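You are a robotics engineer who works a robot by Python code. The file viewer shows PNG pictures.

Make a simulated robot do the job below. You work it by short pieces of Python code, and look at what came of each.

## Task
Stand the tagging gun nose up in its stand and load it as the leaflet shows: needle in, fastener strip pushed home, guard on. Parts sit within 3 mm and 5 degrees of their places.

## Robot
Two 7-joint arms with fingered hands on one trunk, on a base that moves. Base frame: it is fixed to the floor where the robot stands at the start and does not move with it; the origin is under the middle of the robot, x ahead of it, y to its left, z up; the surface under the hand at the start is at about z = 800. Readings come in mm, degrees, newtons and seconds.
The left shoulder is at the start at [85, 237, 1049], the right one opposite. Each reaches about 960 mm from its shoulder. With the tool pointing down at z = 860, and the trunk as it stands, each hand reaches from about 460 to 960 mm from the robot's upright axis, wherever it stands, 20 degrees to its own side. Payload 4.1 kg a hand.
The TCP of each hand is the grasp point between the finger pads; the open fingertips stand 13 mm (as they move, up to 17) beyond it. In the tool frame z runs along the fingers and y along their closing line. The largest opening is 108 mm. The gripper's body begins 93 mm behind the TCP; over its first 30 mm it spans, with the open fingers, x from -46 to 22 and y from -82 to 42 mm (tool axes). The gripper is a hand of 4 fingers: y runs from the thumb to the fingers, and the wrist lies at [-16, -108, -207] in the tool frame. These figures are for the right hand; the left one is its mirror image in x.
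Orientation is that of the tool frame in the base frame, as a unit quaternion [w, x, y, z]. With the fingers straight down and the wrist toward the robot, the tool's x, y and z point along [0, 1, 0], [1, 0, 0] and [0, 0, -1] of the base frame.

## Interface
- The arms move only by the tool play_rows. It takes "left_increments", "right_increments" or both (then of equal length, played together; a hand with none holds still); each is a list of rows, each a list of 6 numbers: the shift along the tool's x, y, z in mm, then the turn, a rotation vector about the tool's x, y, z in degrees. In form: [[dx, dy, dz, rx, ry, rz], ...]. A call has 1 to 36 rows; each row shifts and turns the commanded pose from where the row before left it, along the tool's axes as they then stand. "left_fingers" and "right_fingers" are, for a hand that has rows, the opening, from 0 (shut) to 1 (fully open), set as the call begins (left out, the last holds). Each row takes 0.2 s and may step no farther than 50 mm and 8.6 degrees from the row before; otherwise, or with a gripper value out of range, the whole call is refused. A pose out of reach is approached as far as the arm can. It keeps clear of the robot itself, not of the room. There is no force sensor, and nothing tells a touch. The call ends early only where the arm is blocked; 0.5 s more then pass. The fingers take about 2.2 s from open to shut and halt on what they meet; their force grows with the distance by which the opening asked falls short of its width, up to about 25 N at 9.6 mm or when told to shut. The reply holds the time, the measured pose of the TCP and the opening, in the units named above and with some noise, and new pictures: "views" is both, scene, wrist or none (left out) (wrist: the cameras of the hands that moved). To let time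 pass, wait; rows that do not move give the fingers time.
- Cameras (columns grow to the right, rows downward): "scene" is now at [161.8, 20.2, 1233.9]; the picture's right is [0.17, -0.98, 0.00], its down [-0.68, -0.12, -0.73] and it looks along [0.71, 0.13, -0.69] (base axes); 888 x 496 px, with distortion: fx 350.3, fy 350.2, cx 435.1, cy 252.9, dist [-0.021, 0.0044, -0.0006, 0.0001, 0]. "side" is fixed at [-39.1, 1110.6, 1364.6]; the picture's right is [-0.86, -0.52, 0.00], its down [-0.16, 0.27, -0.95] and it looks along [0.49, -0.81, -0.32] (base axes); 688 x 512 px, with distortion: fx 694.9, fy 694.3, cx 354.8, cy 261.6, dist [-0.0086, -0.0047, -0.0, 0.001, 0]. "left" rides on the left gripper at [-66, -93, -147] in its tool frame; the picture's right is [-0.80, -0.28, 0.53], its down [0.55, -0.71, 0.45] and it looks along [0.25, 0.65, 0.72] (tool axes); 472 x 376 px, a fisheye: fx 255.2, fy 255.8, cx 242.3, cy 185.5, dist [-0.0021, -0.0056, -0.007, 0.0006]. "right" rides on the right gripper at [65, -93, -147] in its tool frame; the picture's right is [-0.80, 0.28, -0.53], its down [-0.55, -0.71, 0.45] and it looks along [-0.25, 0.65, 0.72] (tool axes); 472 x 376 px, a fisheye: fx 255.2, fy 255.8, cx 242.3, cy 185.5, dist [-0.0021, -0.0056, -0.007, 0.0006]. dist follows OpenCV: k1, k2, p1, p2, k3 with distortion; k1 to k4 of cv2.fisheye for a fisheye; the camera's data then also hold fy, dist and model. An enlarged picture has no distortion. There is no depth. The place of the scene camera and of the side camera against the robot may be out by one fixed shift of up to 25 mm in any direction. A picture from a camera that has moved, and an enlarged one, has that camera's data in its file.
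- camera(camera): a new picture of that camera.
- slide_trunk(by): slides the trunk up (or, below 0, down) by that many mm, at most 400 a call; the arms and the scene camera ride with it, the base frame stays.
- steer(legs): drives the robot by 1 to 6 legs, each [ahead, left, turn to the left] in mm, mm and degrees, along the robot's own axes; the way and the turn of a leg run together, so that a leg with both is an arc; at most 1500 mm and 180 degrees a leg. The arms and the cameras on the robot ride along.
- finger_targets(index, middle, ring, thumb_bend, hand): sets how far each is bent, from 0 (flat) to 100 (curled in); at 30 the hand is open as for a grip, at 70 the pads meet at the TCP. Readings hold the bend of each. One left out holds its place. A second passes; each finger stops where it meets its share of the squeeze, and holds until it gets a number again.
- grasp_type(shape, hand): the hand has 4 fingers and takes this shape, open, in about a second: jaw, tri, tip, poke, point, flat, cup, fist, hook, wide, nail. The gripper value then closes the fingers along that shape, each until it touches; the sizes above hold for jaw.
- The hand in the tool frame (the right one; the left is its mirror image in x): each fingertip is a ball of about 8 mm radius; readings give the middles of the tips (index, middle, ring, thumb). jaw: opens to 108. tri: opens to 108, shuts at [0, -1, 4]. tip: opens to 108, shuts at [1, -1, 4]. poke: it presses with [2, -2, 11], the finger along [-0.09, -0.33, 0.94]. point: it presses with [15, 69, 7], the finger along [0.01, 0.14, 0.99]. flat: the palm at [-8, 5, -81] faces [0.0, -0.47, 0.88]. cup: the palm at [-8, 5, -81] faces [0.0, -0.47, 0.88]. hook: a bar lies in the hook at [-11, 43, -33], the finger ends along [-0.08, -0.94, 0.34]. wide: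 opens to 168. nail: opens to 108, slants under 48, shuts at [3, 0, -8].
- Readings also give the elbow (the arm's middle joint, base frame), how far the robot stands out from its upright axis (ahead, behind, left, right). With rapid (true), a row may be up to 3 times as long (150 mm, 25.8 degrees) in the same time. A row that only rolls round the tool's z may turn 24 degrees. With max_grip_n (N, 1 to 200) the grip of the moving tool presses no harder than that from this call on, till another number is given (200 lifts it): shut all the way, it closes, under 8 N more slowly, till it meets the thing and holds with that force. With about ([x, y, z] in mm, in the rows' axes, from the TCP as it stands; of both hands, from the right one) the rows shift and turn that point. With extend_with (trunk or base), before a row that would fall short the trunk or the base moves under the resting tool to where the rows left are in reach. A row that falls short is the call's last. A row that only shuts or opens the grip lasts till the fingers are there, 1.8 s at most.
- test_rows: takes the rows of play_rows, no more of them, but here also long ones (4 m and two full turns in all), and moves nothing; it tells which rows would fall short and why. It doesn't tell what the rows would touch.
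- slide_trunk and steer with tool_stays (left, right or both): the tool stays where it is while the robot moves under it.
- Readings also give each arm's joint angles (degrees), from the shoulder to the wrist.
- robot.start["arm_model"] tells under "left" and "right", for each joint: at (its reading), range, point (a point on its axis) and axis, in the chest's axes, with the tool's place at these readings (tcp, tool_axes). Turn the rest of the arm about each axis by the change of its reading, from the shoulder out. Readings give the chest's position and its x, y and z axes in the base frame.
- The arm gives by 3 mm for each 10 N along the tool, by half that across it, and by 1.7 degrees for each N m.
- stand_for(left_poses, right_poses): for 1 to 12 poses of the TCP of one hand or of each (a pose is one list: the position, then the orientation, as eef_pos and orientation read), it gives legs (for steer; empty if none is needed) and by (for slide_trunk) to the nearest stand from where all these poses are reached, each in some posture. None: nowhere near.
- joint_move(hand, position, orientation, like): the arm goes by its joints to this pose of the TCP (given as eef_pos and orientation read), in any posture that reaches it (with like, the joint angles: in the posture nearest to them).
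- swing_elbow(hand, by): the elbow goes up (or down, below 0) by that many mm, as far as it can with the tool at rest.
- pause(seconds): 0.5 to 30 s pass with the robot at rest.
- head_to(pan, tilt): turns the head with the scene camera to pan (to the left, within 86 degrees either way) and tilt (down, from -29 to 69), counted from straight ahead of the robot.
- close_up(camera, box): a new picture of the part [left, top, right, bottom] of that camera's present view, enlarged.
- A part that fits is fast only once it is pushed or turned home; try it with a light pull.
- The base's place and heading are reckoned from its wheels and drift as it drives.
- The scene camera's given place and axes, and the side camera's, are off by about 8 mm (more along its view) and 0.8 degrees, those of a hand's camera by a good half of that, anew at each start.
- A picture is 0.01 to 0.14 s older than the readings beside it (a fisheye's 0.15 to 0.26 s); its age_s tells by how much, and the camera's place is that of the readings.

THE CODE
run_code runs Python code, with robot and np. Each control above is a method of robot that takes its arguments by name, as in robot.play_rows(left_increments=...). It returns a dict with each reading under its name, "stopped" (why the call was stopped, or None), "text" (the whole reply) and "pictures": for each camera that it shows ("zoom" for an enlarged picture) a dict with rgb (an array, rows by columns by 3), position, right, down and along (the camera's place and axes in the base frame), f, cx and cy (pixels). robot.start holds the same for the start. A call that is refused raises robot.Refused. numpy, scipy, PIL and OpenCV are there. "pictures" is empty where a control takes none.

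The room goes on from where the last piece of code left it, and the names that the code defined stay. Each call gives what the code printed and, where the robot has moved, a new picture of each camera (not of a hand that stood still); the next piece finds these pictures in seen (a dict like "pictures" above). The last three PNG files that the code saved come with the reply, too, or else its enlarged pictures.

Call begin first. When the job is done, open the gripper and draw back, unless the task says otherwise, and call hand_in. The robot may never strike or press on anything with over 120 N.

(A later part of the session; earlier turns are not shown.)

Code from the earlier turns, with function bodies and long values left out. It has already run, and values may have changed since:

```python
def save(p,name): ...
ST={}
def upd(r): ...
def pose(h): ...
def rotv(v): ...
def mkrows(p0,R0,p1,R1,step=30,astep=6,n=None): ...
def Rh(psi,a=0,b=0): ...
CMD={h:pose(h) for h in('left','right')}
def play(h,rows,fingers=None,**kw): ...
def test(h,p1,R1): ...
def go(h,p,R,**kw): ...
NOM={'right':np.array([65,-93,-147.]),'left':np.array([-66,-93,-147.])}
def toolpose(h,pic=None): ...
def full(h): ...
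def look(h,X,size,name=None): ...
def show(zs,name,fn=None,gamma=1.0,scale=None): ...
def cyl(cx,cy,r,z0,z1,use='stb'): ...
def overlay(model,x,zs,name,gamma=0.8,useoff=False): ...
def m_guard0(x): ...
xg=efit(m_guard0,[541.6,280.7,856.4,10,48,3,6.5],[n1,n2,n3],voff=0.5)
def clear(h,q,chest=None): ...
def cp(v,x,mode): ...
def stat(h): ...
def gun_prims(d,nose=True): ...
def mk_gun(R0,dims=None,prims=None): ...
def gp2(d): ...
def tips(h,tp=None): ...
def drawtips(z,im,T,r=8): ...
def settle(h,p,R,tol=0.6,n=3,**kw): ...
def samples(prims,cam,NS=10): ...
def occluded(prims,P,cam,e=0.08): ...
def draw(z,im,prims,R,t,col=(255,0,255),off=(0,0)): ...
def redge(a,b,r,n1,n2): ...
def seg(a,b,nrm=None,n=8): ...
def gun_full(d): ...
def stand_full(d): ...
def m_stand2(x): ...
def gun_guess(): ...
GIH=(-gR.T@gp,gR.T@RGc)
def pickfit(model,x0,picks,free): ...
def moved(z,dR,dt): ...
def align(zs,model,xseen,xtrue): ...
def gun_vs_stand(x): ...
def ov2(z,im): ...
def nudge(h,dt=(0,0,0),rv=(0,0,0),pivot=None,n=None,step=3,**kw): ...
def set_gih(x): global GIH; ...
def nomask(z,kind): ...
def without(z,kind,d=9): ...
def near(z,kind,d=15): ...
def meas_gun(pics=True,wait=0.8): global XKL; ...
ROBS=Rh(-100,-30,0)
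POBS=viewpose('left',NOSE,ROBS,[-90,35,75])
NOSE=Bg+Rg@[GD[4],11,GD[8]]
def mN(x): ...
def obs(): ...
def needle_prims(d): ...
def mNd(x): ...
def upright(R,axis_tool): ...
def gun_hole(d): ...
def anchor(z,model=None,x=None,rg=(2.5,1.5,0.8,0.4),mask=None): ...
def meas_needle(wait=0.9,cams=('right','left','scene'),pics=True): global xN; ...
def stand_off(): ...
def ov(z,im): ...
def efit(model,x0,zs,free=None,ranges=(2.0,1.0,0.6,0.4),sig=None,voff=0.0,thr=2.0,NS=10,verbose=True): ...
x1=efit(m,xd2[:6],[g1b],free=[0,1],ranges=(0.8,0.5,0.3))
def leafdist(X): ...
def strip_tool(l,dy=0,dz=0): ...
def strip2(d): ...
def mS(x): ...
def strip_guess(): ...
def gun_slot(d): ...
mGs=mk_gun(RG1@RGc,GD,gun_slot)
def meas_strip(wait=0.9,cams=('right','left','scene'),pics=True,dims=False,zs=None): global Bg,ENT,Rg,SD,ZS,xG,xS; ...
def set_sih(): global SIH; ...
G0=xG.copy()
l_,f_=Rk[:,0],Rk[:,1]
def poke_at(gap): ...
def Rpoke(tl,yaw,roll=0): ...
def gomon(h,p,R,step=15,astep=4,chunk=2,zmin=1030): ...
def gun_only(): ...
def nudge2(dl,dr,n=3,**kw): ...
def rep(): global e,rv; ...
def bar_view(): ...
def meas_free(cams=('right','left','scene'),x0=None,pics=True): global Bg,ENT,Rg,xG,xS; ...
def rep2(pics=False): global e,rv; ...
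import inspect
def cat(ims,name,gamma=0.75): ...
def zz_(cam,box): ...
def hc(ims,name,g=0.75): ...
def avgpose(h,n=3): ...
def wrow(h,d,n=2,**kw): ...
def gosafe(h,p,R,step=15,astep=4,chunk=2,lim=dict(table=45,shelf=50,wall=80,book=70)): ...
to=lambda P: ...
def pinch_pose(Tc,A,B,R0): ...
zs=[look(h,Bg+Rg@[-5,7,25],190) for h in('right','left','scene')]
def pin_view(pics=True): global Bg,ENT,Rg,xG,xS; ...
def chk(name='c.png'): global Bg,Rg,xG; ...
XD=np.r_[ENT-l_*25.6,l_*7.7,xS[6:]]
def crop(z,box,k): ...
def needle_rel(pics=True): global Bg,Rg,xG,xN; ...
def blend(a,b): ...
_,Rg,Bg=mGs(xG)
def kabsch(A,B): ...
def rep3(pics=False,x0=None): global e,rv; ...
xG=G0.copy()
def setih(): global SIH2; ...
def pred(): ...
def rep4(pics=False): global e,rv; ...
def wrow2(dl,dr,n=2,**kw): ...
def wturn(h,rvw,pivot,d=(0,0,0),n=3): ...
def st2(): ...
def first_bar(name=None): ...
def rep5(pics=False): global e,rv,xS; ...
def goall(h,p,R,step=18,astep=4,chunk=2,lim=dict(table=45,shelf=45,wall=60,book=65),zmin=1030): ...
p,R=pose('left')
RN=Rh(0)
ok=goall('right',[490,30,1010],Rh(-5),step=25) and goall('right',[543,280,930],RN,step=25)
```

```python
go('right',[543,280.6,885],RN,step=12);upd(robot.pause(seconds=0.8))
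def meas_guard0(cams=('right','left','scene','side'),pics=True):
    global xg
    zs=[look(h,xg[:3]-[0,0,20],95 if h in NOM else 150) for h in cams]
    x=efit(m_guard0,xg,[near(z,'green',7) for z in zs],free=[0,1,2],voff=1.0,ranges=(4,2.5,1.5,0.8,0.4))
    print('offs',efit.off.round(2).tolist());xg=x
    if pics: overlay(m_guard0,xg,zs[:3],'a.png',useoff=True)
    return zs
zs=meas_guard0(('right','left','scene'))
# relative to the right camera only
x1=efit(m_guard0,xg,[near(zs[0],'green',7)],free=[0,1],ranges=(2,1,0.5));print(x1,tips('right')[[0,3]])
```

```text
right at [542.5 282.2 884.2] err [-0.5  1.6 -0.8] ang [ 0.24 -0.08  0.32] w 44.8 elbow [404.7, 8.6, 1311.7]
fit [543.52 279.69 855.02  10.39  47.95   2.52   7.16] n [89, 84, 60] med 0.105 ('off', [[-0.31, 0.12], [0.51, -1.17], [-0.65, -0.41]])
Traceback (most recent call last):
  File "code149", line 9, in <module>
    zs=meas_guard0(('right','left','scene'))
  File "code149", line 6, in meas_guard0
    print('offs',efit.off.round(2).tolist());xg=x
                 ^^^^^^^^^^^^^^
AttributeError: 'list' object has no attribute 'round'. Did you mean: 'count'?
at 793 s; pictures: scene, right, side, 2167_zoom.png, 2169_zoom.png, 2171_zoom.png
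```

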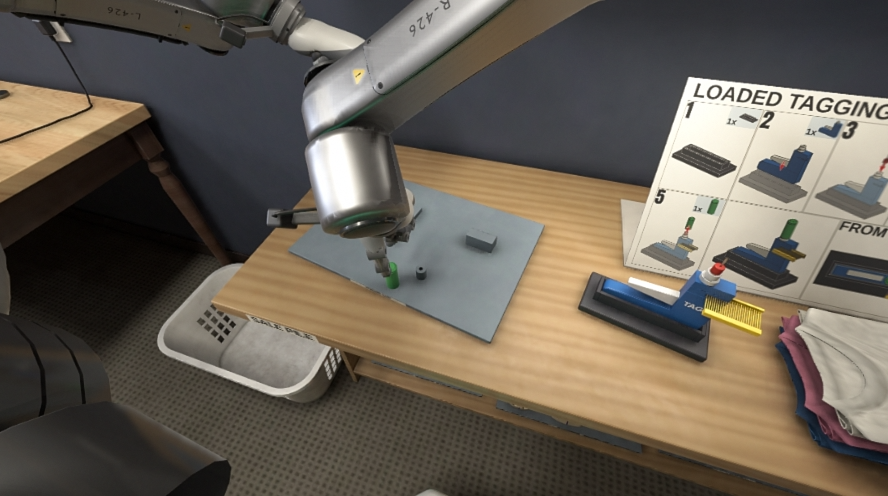

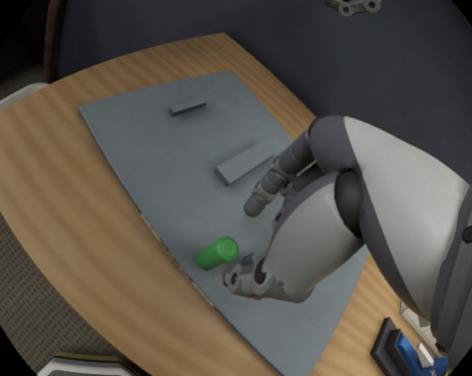

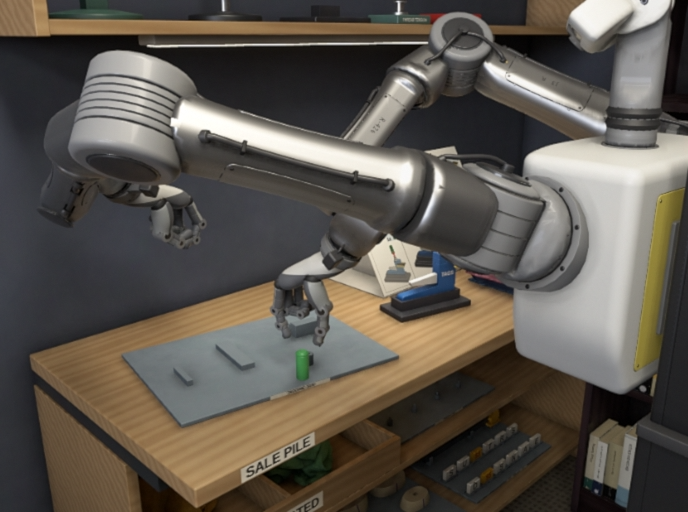

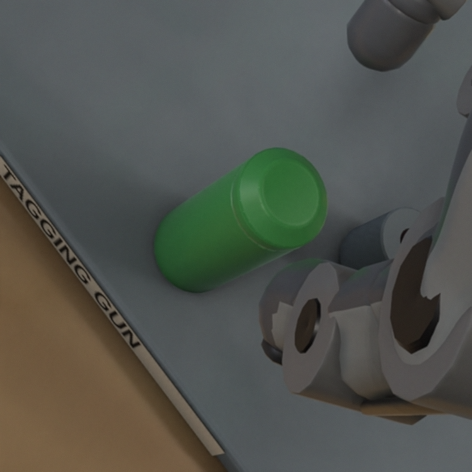

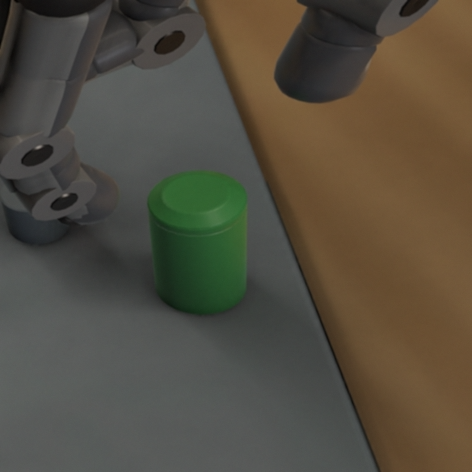

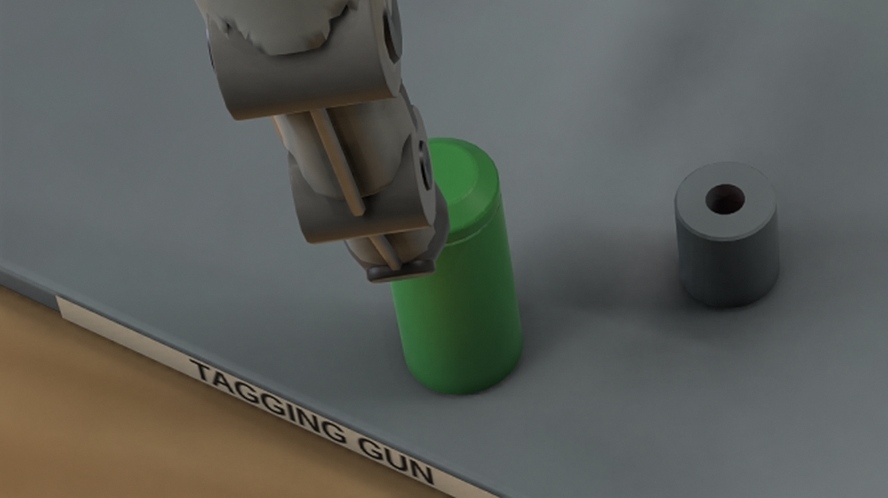

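```python
xg[:3]=[543.4,279.9,855.6]
CMD['right']=pose('right');play('right',[[0]*6]*4,fingers=0.21);Tc=np.array(ST['right_fingertips'])[[0,3]];print(Tc,ST['right_grip_width'])
play('right',[[0]*6]*4,fingers=0.34)
PGg=xg[:3]-[0,0,11]-RN@Tc.mean(0)
go('right',PGg+[0,0,14],RN,step=8);go('right',PGg,RN,step=5);upd(robot.pause(seconds=0.8))
def meas_guard0(cams=('right','left','scene'),pics=True):
    global xg
    zs=[look(h,xg[:3]-[0,0,20],95 if h in NOM else 150) for h in cams]
    xg=efit(m_guard0,xg,[near(z,'green',5) for z in zs],free=[0,1,2],voff=1.0,ranges=(3,1.5,0.8,0.4))
    if pics: overlay(m_guard0,xg,zs[:3],'a.png',useoff=True)
    x1=efit(m_guard0,xg,[near(zs[0],'green',5)],free=[0,1],ranges=(2,1,0.5),verbose=False)
    p,R=toolpose('right',full('right'));print('guard top in tool',R.T@(xg[:3]-p),'right cam only',R.T@(x1[:3]-p),[ST['right_fingertips'][i] for i in(0,3)])
    return zs
zs=meas_guard0()
```

```text
[[  1.3  18.7   3.7]
 [ -0.5 -19.6   2.9]] 22.0
right at [541.9 279.1 861.3] err [-1.95 -0.4  -0.6 ] ang [-0.57  0.24 -0.16] w 35.7 elbow [407.6, 22.2, 1300.3]
right at [545.3 279.  848. ] err [ 1.45 -0.5   0.1 ] ang [ 0.    0.   -0.24] w 35.7 elbow [414.2, 21.0, 1283.3]
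fit [543.04 279.99 856.4   10.39  47.95   2.52   7.16] n [70, 72, 44] med 0.109 ('off', [[-0.65, 0.04], [-0.32, -0.64], [-0.18, -0.27]])
guard top in tool [-0.15 -3.24 -7.27] right cam only [ 0.5  -3.63 -7.27] [[0.3, 25.2, 3.5], [-2.3, -25.5, 3.1]]
at 799 s; pictures: scene, right, side, a.png
```

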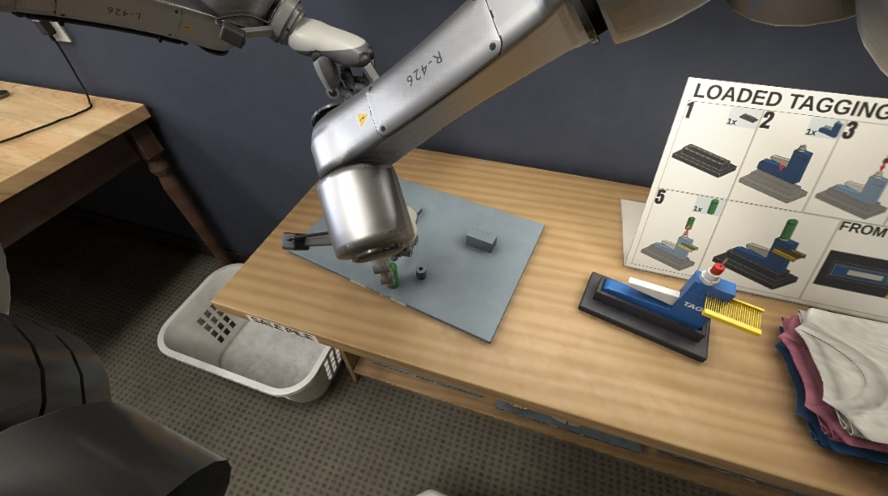

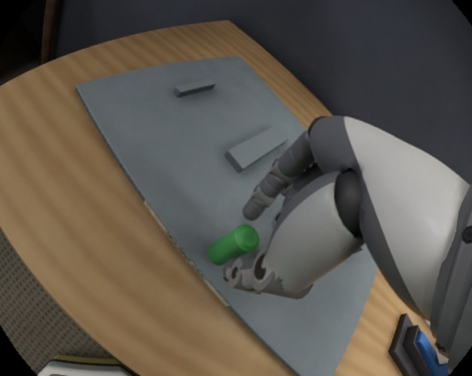

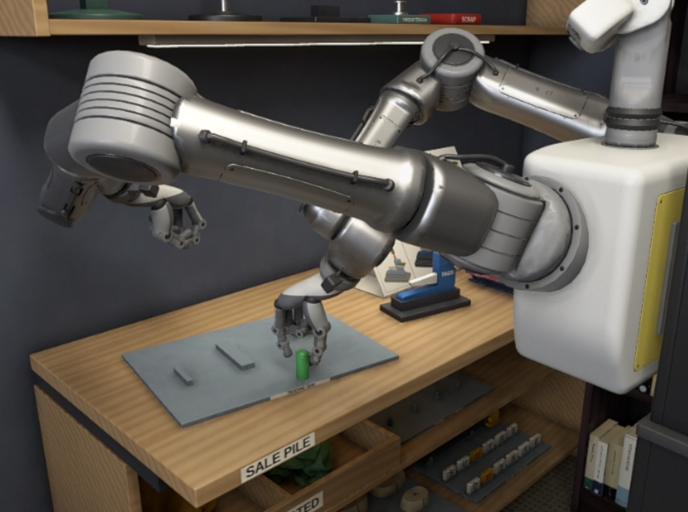

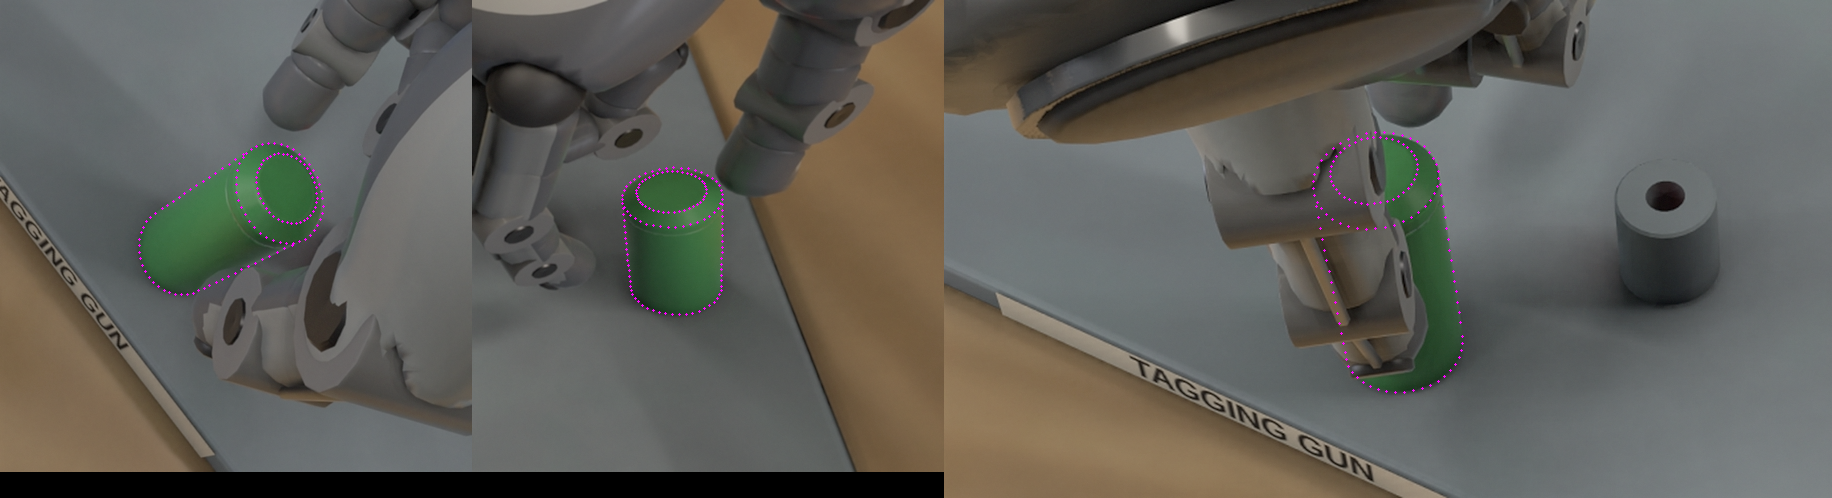

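```python
wrow('right',[-2.8,0,0],3)
CMD['right']=pose('right');play('right',[[0]*6]*4,fingers=0.26);upd(robot.pause(seconds=0.6))
zs=meas_guard0()
```

```text
fit [543.   279.55 856.18  10.39  47.95   2.52   7.16] n [77, 72, 47] med 0.111 ('off', [[-0.11, 0.31], [0.11, -0.3], [-0.55, -0.57]])
guard top in tool [ 0.39 -0.8  -7.77] right cam only [ 0.39 -1.16 -7.77] [[-0.6, 21.5, 4.0], [-1.0, -22.0, 3.1]]
at 802 s; pictures: scene, right, side, a.png
```

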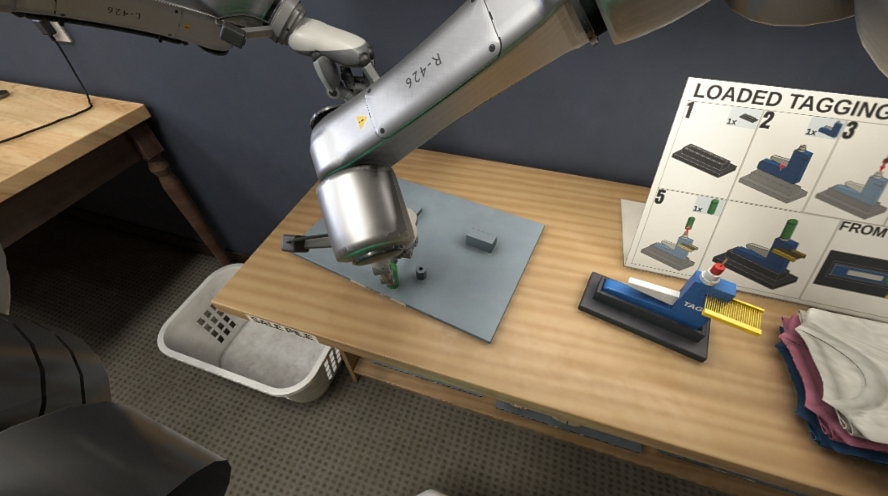

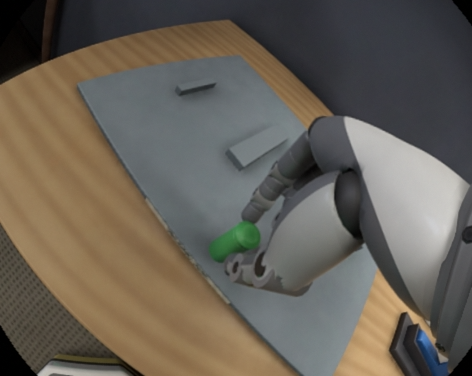

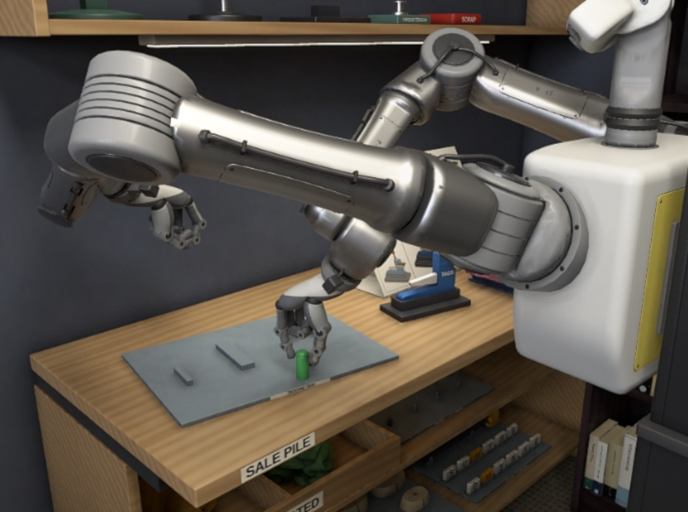

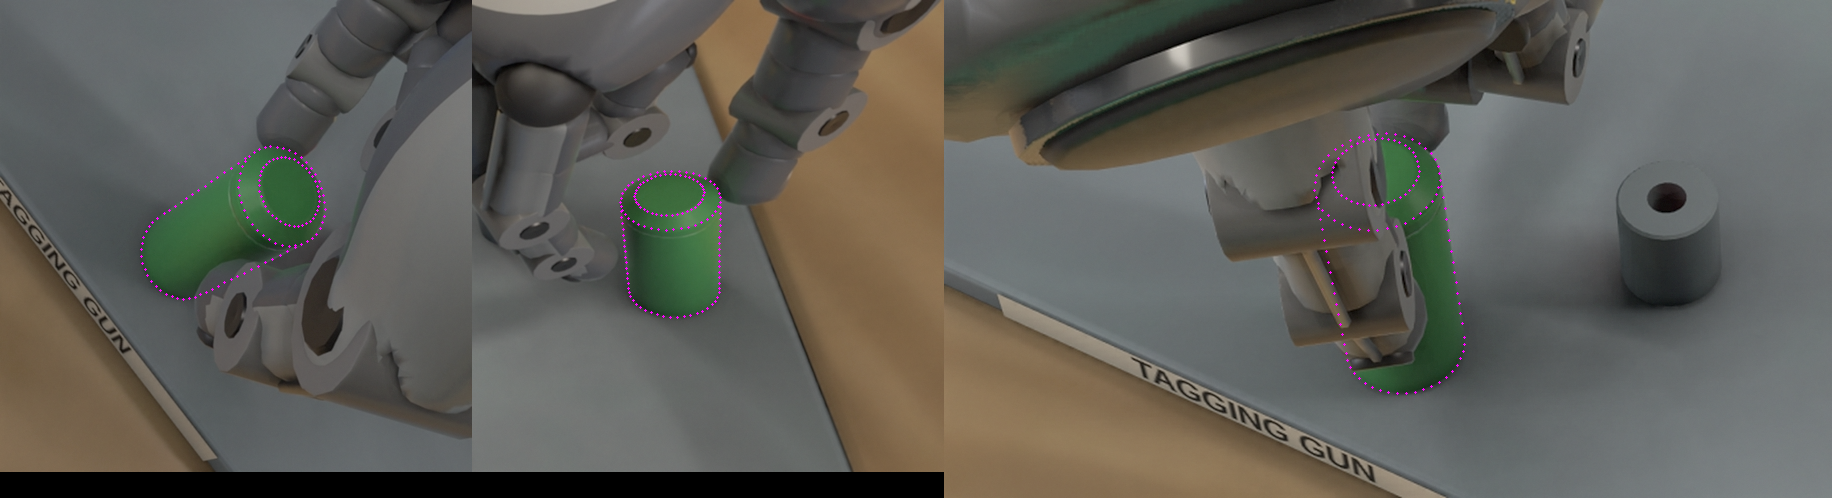

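```python
CMD['right']=pose('right');play('right',[[0]*6]*10,fingers=0.0,max_grip_n=7)
print(ST['right_grip_width'],[ST['right_fingertips'][i] for i in(0,3)])
wrow('right',[0,0,20],5);upd(robot.pause(seconds=0.8))
def mGd(x): return [cyl(0,0,10.39,-47.95,-2.52),cyl(0,0,7.16,-2.52,0,'t')],rotv([x[3],x[4],0]),x[:3]
p,R=toolpose('right',full('right'));xD=np.r_[p+R@[0.3,-0.5,-7.8],0,0]
zs=[look(h,xD[:3]-[0,0,22],95 if h in NOM else 150) for h in('right','left','scene','side')]
xD=efit(mGd,xD,[near(z,'green',5) for z in zs[:3]],voff=1.0,ranges=(3,1.5,0.8,0.4))
overlay(mGd,xD,zs[:3],'a.png',useoff=True);save(zs[3],'b.png')
_,Rd,td=mGd(xD);GIH=(R.T@(td-p),R.T@Rd[:,2]);print(GIH,ST['right_grip_width'],[ST['right_fingertips'][i] for i in(0,3)])
```

```text
18.2 [[1.5, 14.8, 4.2], [-0.8, -16.8, 3.0]]
Traceback (most recent call last):
  File "code152", line 6, in <module>
    zs=[look(h,xD[:3]-[0,0,22],95 if h in NOM else 150) for h in('right','left','scene','side')]
        ~~~~^^^^^^^^^^^^^^^^^^^^^^^^^^^^^^^^^^^^^^^^^^^
  File "code25", line 24, in look
    z=fix(zoom(h,box),h)
          ~~~~^^^^^^^
  File "code3", line 3, in zoom
    r=robot.close_up(camera=cam,box=[float(b) for b in box]); p=r['pictures']['zoom']
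Refused: 971.2725430689817 is not a number from 0 to 512
at 808 s; pictures: scene, right, side, 2201_zoom.png, 2203_zoom.png, 2205_zoom.png
```

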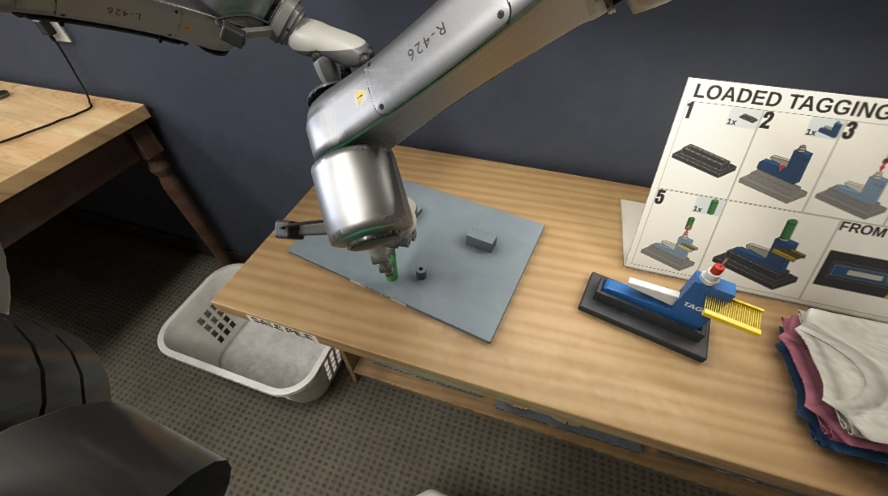

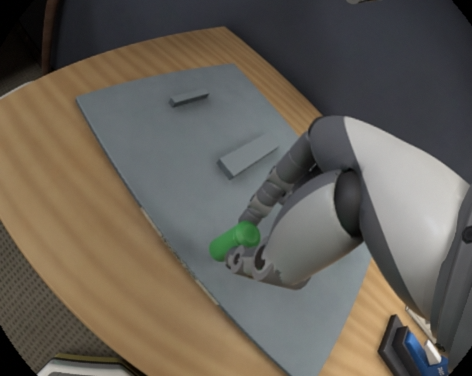

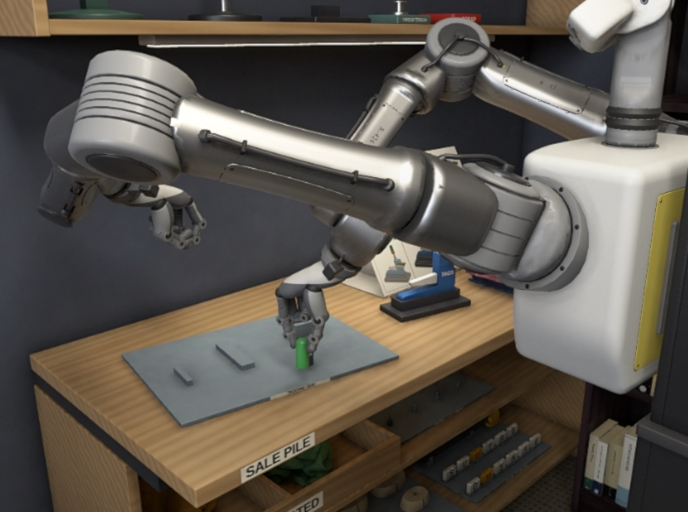

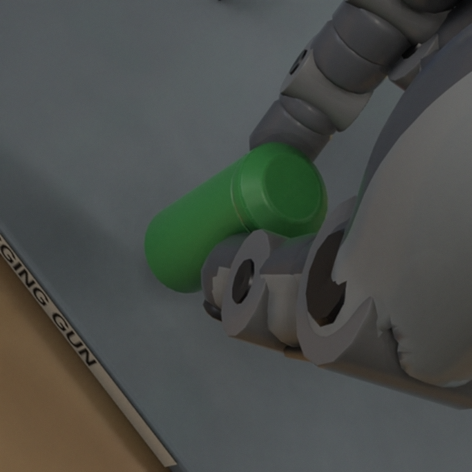

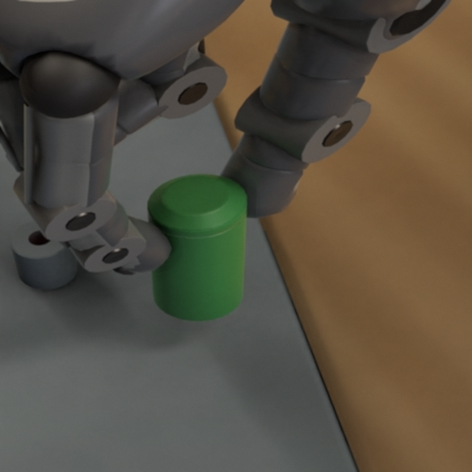

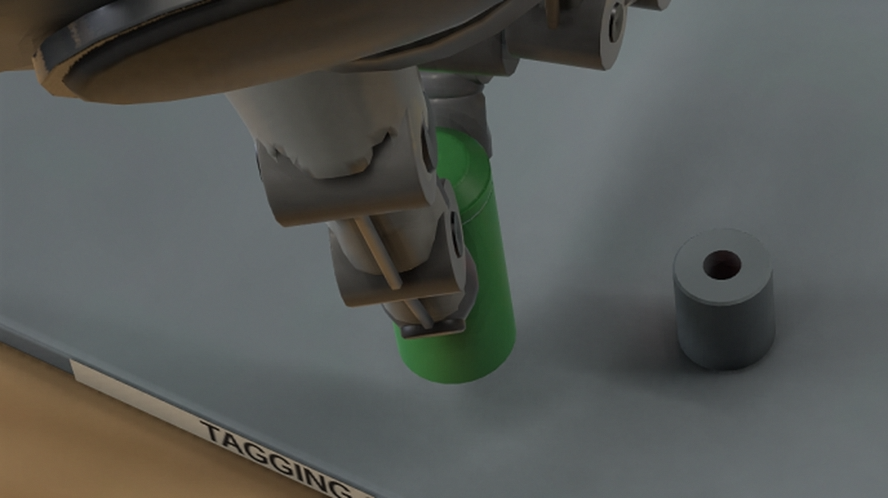

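```python
zs=[look(h,xD[:3]-[0,0,22],95 if h in NOM else 150) for h in('right','left','scene')]
xD=efit(mGd,xD,[near(z,'green',5) for z in zs],voff=1.0,ranges=(3,1.5,0.8,0.4))
overlay(mGd,xD,zs,'a.png',useoff=True)
p,R=toolpose('right',full('right'))
_,Rd,td=mGd(xD);GIH=(R.T@(td-p),R.T@Rd[:,2]);print(GIH,ST['right_grip_width'],[ST['right_fingertips'][i] for i in(0,3)])
```

```text
fit [542.85 279.39 876.46   0.05  -0.95] n [72, 79, 44] med 0.075 ('off', [[-0.13, 0.38], [0.19, -0.82], [-0.64, -0.67]])
(array([ 0.48, -0.55, -7.56]), array([ 0.  , -0.01, -1.  ])) 18.2 [[1.5, 14.8, 4.2], [-0.8, -16.8, 3.0]]
at 808 s; pictures: a.png
```

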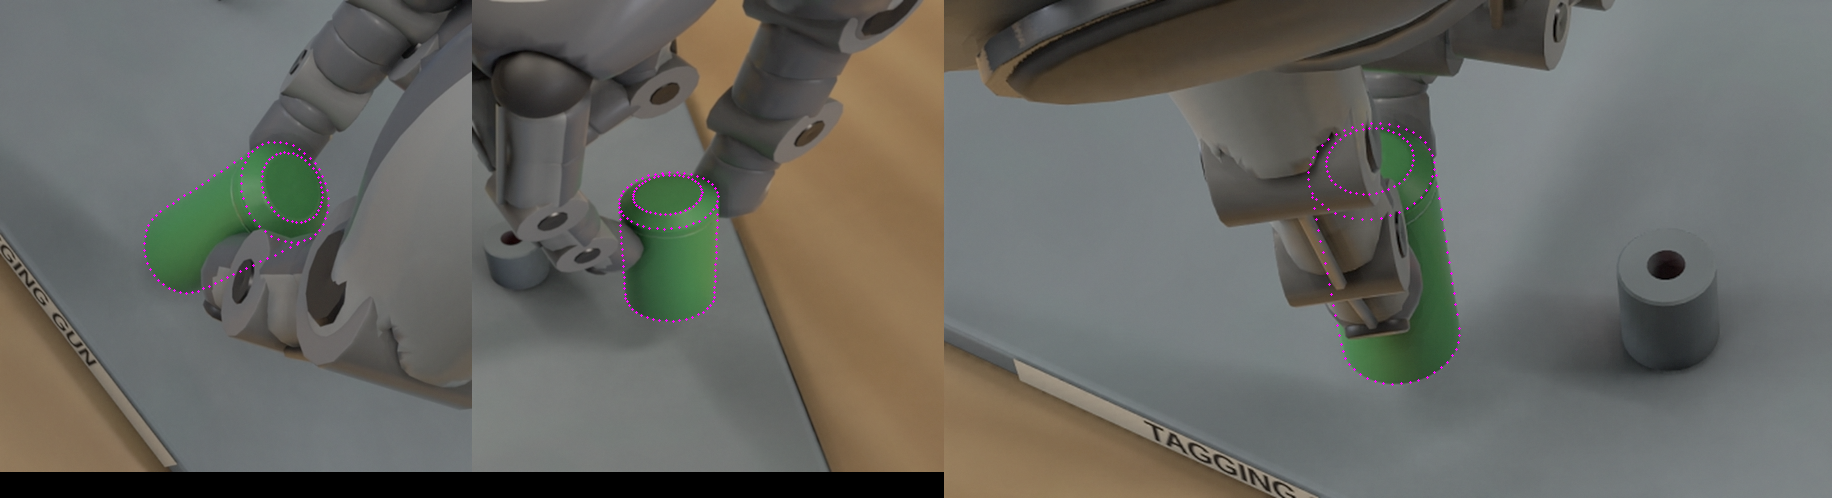

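```python
CMD['right']=pose('right');play('right',[[0]*6]*2,fingers=0.0,max_grip_n=9)
RGd=upright(Rh(-8),GIH[1]);BOT=GIH[0]-GIH[1]*47.95
ok=goall('right',[540,270,990],RN,step=20) and goall('right',[495,20,1022],Rh(-4),step=22) and goall('right',NOSE+[0,0,46]-RGd@BOT,RGd,step=18)
print(ok,ST['right_grip_width'])
upd(robot.head_to(pan=-27,tilt=38))
if ok: ok=goall('left',POBS+[40,260,30],Rh(-100,-20)) and goall('left',POBS+[20,150,30],ROBS) and goall('left',POBS,ROBS,step=12)
print(ok)
```

```text
err [-0.4 -2.5 -0.1]
right [130.  14. -96.  96. -94.  59. -84.] elbow [373.3, -27.8, 1371.4] {'table': 307, 'shelf': 166, 'wall': 412, 'book': 484}
err [ 1.4  2.8 -1.7]
right [ 128.   51. -105.  123.  -99.   55.  -91.] elbow [276.1, -249.2, 1404.4] {'table': 338, 'shelf': 143, 'wall': 389, 'book': 303}
err [ 0.44 -0.85 -0.27]
right [ 124.   76. -114.  122.  -97.   50. -116.] elbow [159.1, -364.1, 1350.5] {'table': 337, 'shelf': 108, 'wall': 349, 'book': 162}
True 17.8
err [ 2.18 -0.73  1.71]
left [  98.   79. -111.  108.   -8.   35.   90.] elbow [502.3, 605.0, 1260.3] {'table': 247, 'shelf': 116, 'wall': 253, 'book': 978}
err [-0.22  1.87 -1.29]
left [ 87.  68. -98. 110.   1.  23.  82.] elbow [544.1, 562.4, 1202.8] {'table': 204, 'shelf': 150, 'wall': 248, 'book': 885}
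err [ 0.88 -1.13  0.71]
left [ 89.  46. -98.  99.   4.  12.  84.] elbow [589.6, 421.7, 1180.3] {'table': 178, 'shelf': 137, 'wall': 227, 'book': 731}
True
at 841 s; pictures: scene, right, left, side
```

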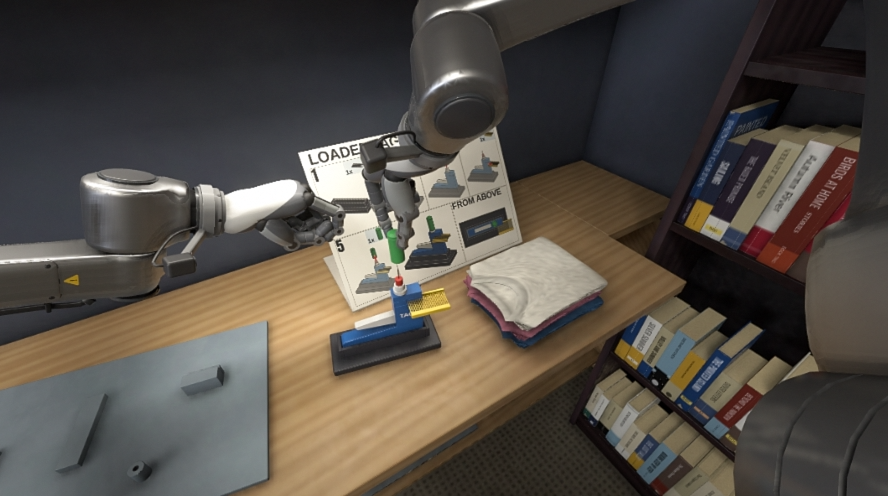

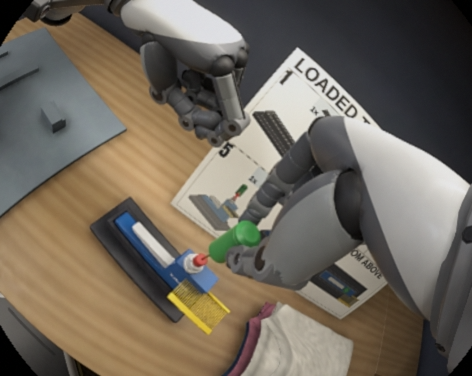

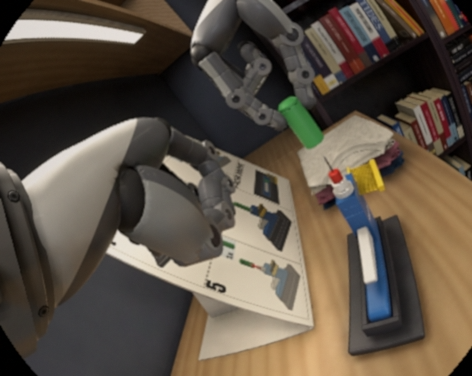

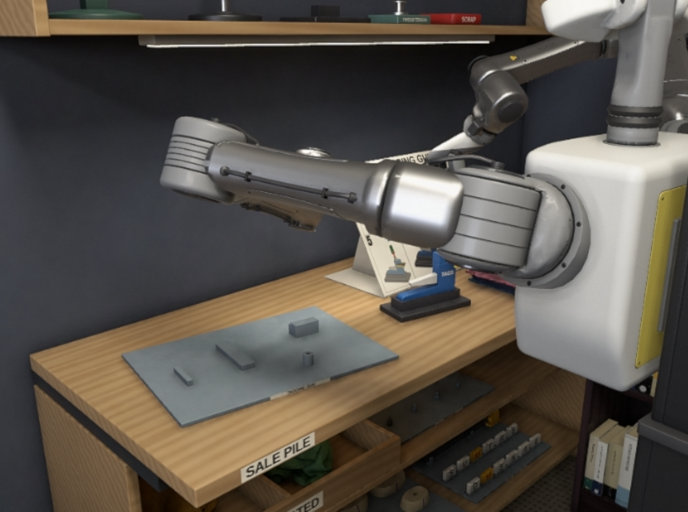

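```python
NAX=np.array([-31.95,11.0,0.])
def meas_guard(pics=True,wait=0.8,x0=None):
    global xD,xG,Rg,Bg,GIH,eD
    if wait: upd(robot.pause(seconds=wait))
    p,R=toolpose('right',full('right'));t=p+R@GIH[0];a=R@GIH[1]
    if x0 is not None: t=x0[:3];a=mGd(x0)[1][:,2]
    top=t[2];c=np.r_[NOSE[:2],(top+Bg[2]-25)/2];hgt=top-Bg[2]+35
    zs=[look(h,c,hgt*(1.55 if h=='scene' else 0.95)) for h in('right','left','scene')]
    zb=[]
    for z in zs:
        q=near(z,'blue',61);q['mask']=q['mask']*without(z,'yellow',7)['mask']*without(z,'green',7)['mask'];zb.append(q)
    xG=efit(mGs,xG,zb,voff=1.0,ranges=(2,1.2,0.7,0.4),sig=[1,1,.5,.5,.5,.3],verbose=False);_,Rg,Bg=mGs(xG)
    za=[];os_=[]
    for z,q in zip(zs,zb):
        a_,o=anchor(z,mGs,xG,mask=q);za.append(a_);os_.append(o)
    if x0 is None: t=t-(os_[0][0]*za[0]['right']+os_[0][1]*za[0]['down'])
    xD=efit(mGd,[*t,-np.degrees(a[1]),np.degrees(a[0])],[near(z,'green',5) for z in za],ranges=(2.5,1.5,0.8,0.4),verbose=False)
    _,Rd,td=mGd(xD);eD=(td-Rd[:,2]*47.95-Bg)@Rg-NAX;ax=np.degrees(Rd[:,2]@Rg)[:2]
    print('rim - nose axis (l,y), height over head',eD,'lean',ax,'| gun',(xG[:3]-G0[:3])@Rg,(xG[3:6]-G0[3:6])@Rg,'offs',np.round(os_,1).tolist())
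    def ov(z,im): draw(z,im,*mGd(xD));draw(z,im,*mGs(xG),col=(0,255,255))
    if pics: show(za[:2],'a.png',ov,0.7);show(za[2:],'b.png',ov,0.7)
    return ax
xG=G0.copy();_,Rg,Bg=mGs(xG)
ax=meas_guard()
```

```text
rim - nose axis (l,y), height over head [ 1.54 -0.03 62.36] lean [-1.24  2.54] | gun [0.02 0.04 0.  ] [-0.1   0.07  0.31] offs [[0.1, 0.2], [0.1, -0.8], [-0.4, 0.6]]
at 842 s; pictures: scene, side, a.png, b.png
```

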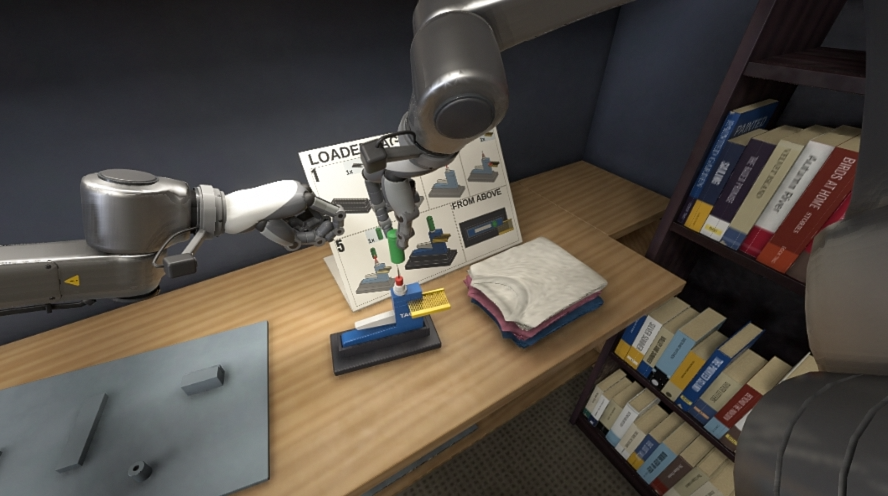

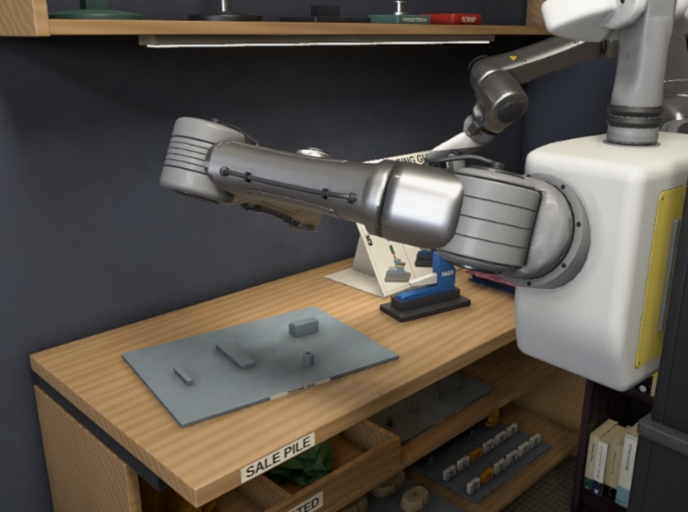

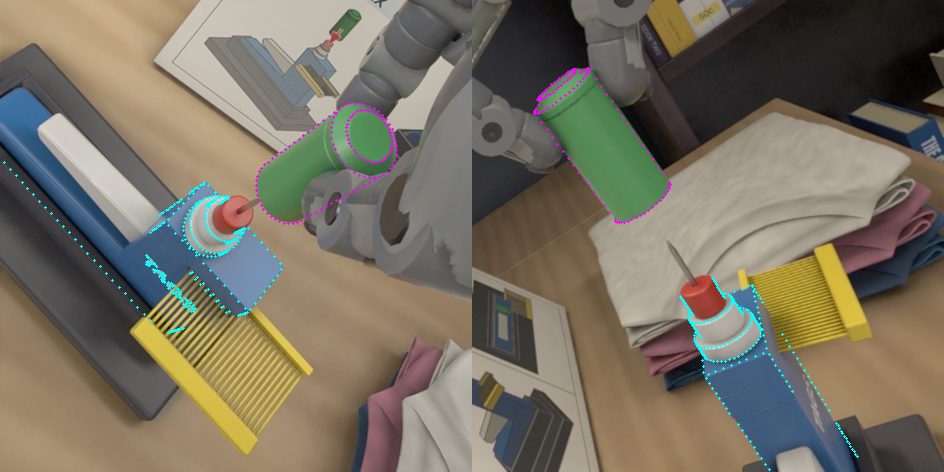

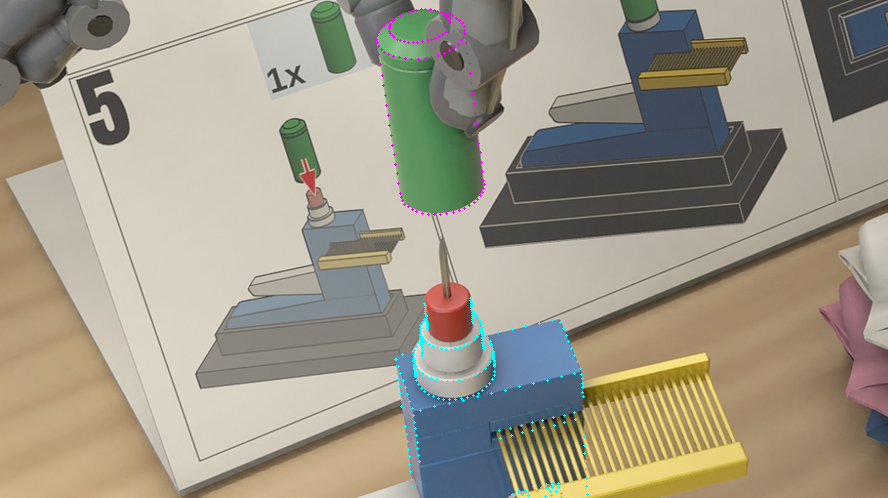

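```python
def upd_gih():
    global GIH
    p,R=toolpose('right',full('right'));_,Rd,td=mGd(xD);GIH=(R.T@(td-p),R.T@Rd[:,2])
def corr_guard(h_new,gain=1.0,lean=True,n=None):
    _,Rd,td=mGd(xD);rim=td-Rd[:,2]*47.95
    rvw=np.degrees(np.cross(Rd[:,2],Rg[:,2]))*gain if lean else np.zeros(3)
    d=Rg@[-eD[0]*gain,-eD[1]*gain,h_new-eD[2]]
    n=n or max(2,int(np.linalg.norm(d)/3.5)+1)
    return wturn('right',rvw,rim,d=d,n=n)
upd_gih();corr_guard(52,n=5);ax=meas_guard(False);upd_gih()
corr_guard(32);ax=meas_guard()
```

```text
rim - nose axis (l,y), height over head [ 0.4   0.28 52.28] lean [-0.    0.35] | gun [-0.31 -0.3  -0.19] [0.19 0.   0.33] offs [[-0.9, 0.4], [-0.1, -0.3], [-0.2, 0.3]]
rim - nose axis (l,y), height over head [-0.4  -0.73 31.29] lean [0.35 0.8 ] | gun [-0.52 -0.52 -0.04] [0.24 0.03 0.3 ] offs [[-1.0, -0.1], [-0.6, -0.8], [-0.0, 0.2]]
at 847 s; pictures: scene, right, side, a.png, b.png
```

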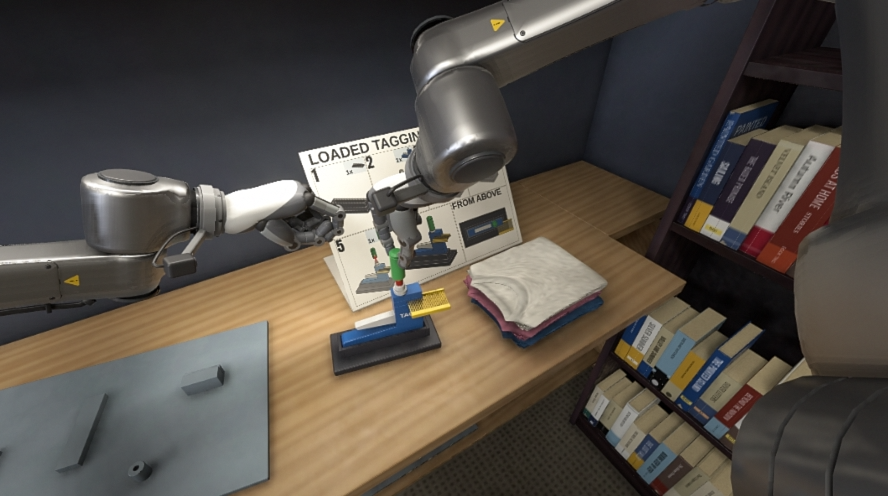

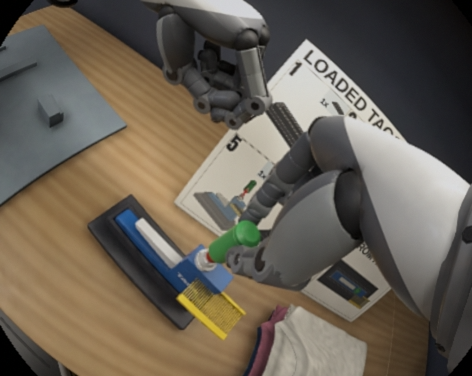

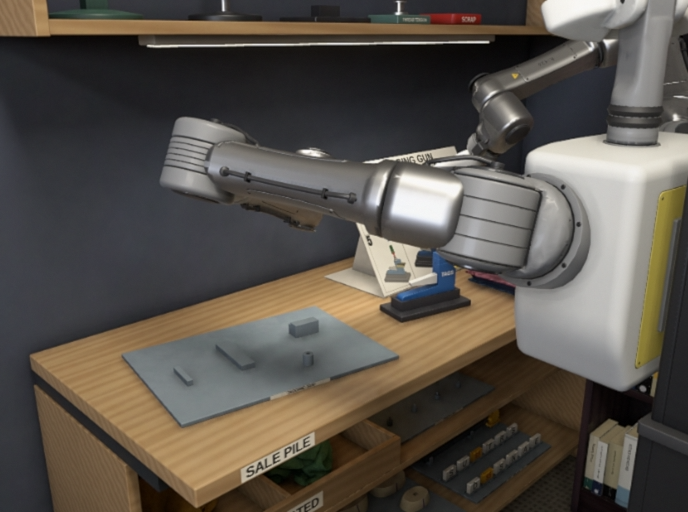

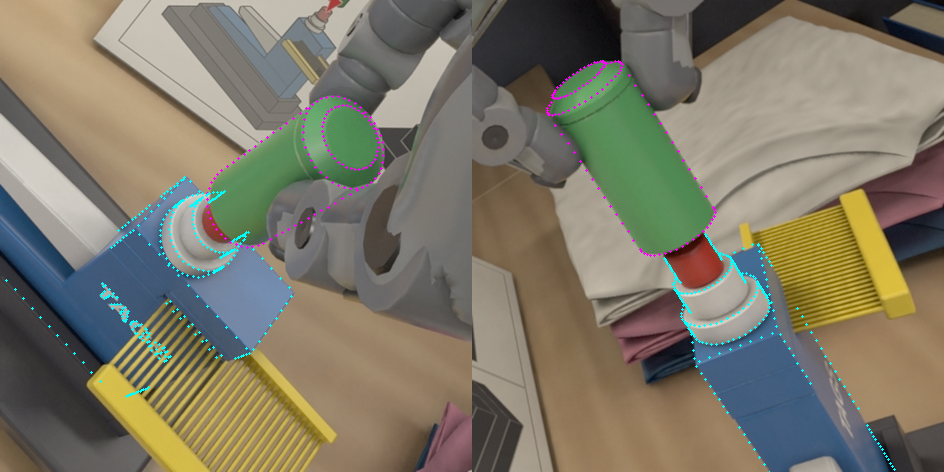

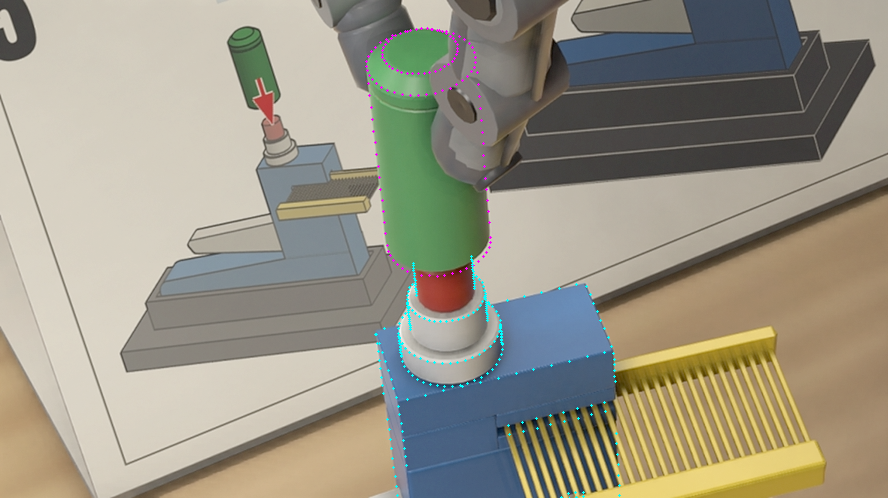

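```python
ax=meas_guard(False,wait=0,x0=xD+[0,0,0.8,0,0]);upd_gih()
corr_guard(20,gain=0.7);ax=meas_guard(False);ax=meas_guard(wait=0.5,x0=xD)
```

```text
rim - nose axis (l,y), height over head [-0.32 -0.7  31.27] lean [0.22 0.79] | gun [-0.64 -0.59  0.05] [0.25 0.04 0.26] offs [[-1.0, -0.0], [-0.6, -0.8], [0.1, 0.3]]
rim - nose axis (l,y), height over head [-0.78 -0.53 20.42] lean [-0.04  0.19] | gun [-0.33 -0.69  0.29] [0.27 0.06 0.23] offs [[-0.2, 0.3], [-0.5, -0.3], [-0.2, 0.2]]
rim - nose axis (l,y), height over head [-0.69 -0.22 20.42] lean [-0.08 -0.24] | gun [-0.29 -0.69  0.4 ] [0.27 0.01 0.27] offs [[-0.3, 0.3], [-0.4, -0.2], [-0.3, 0.3]]
at 850 s; pictures: scene, right, side, a.png, b.png
```

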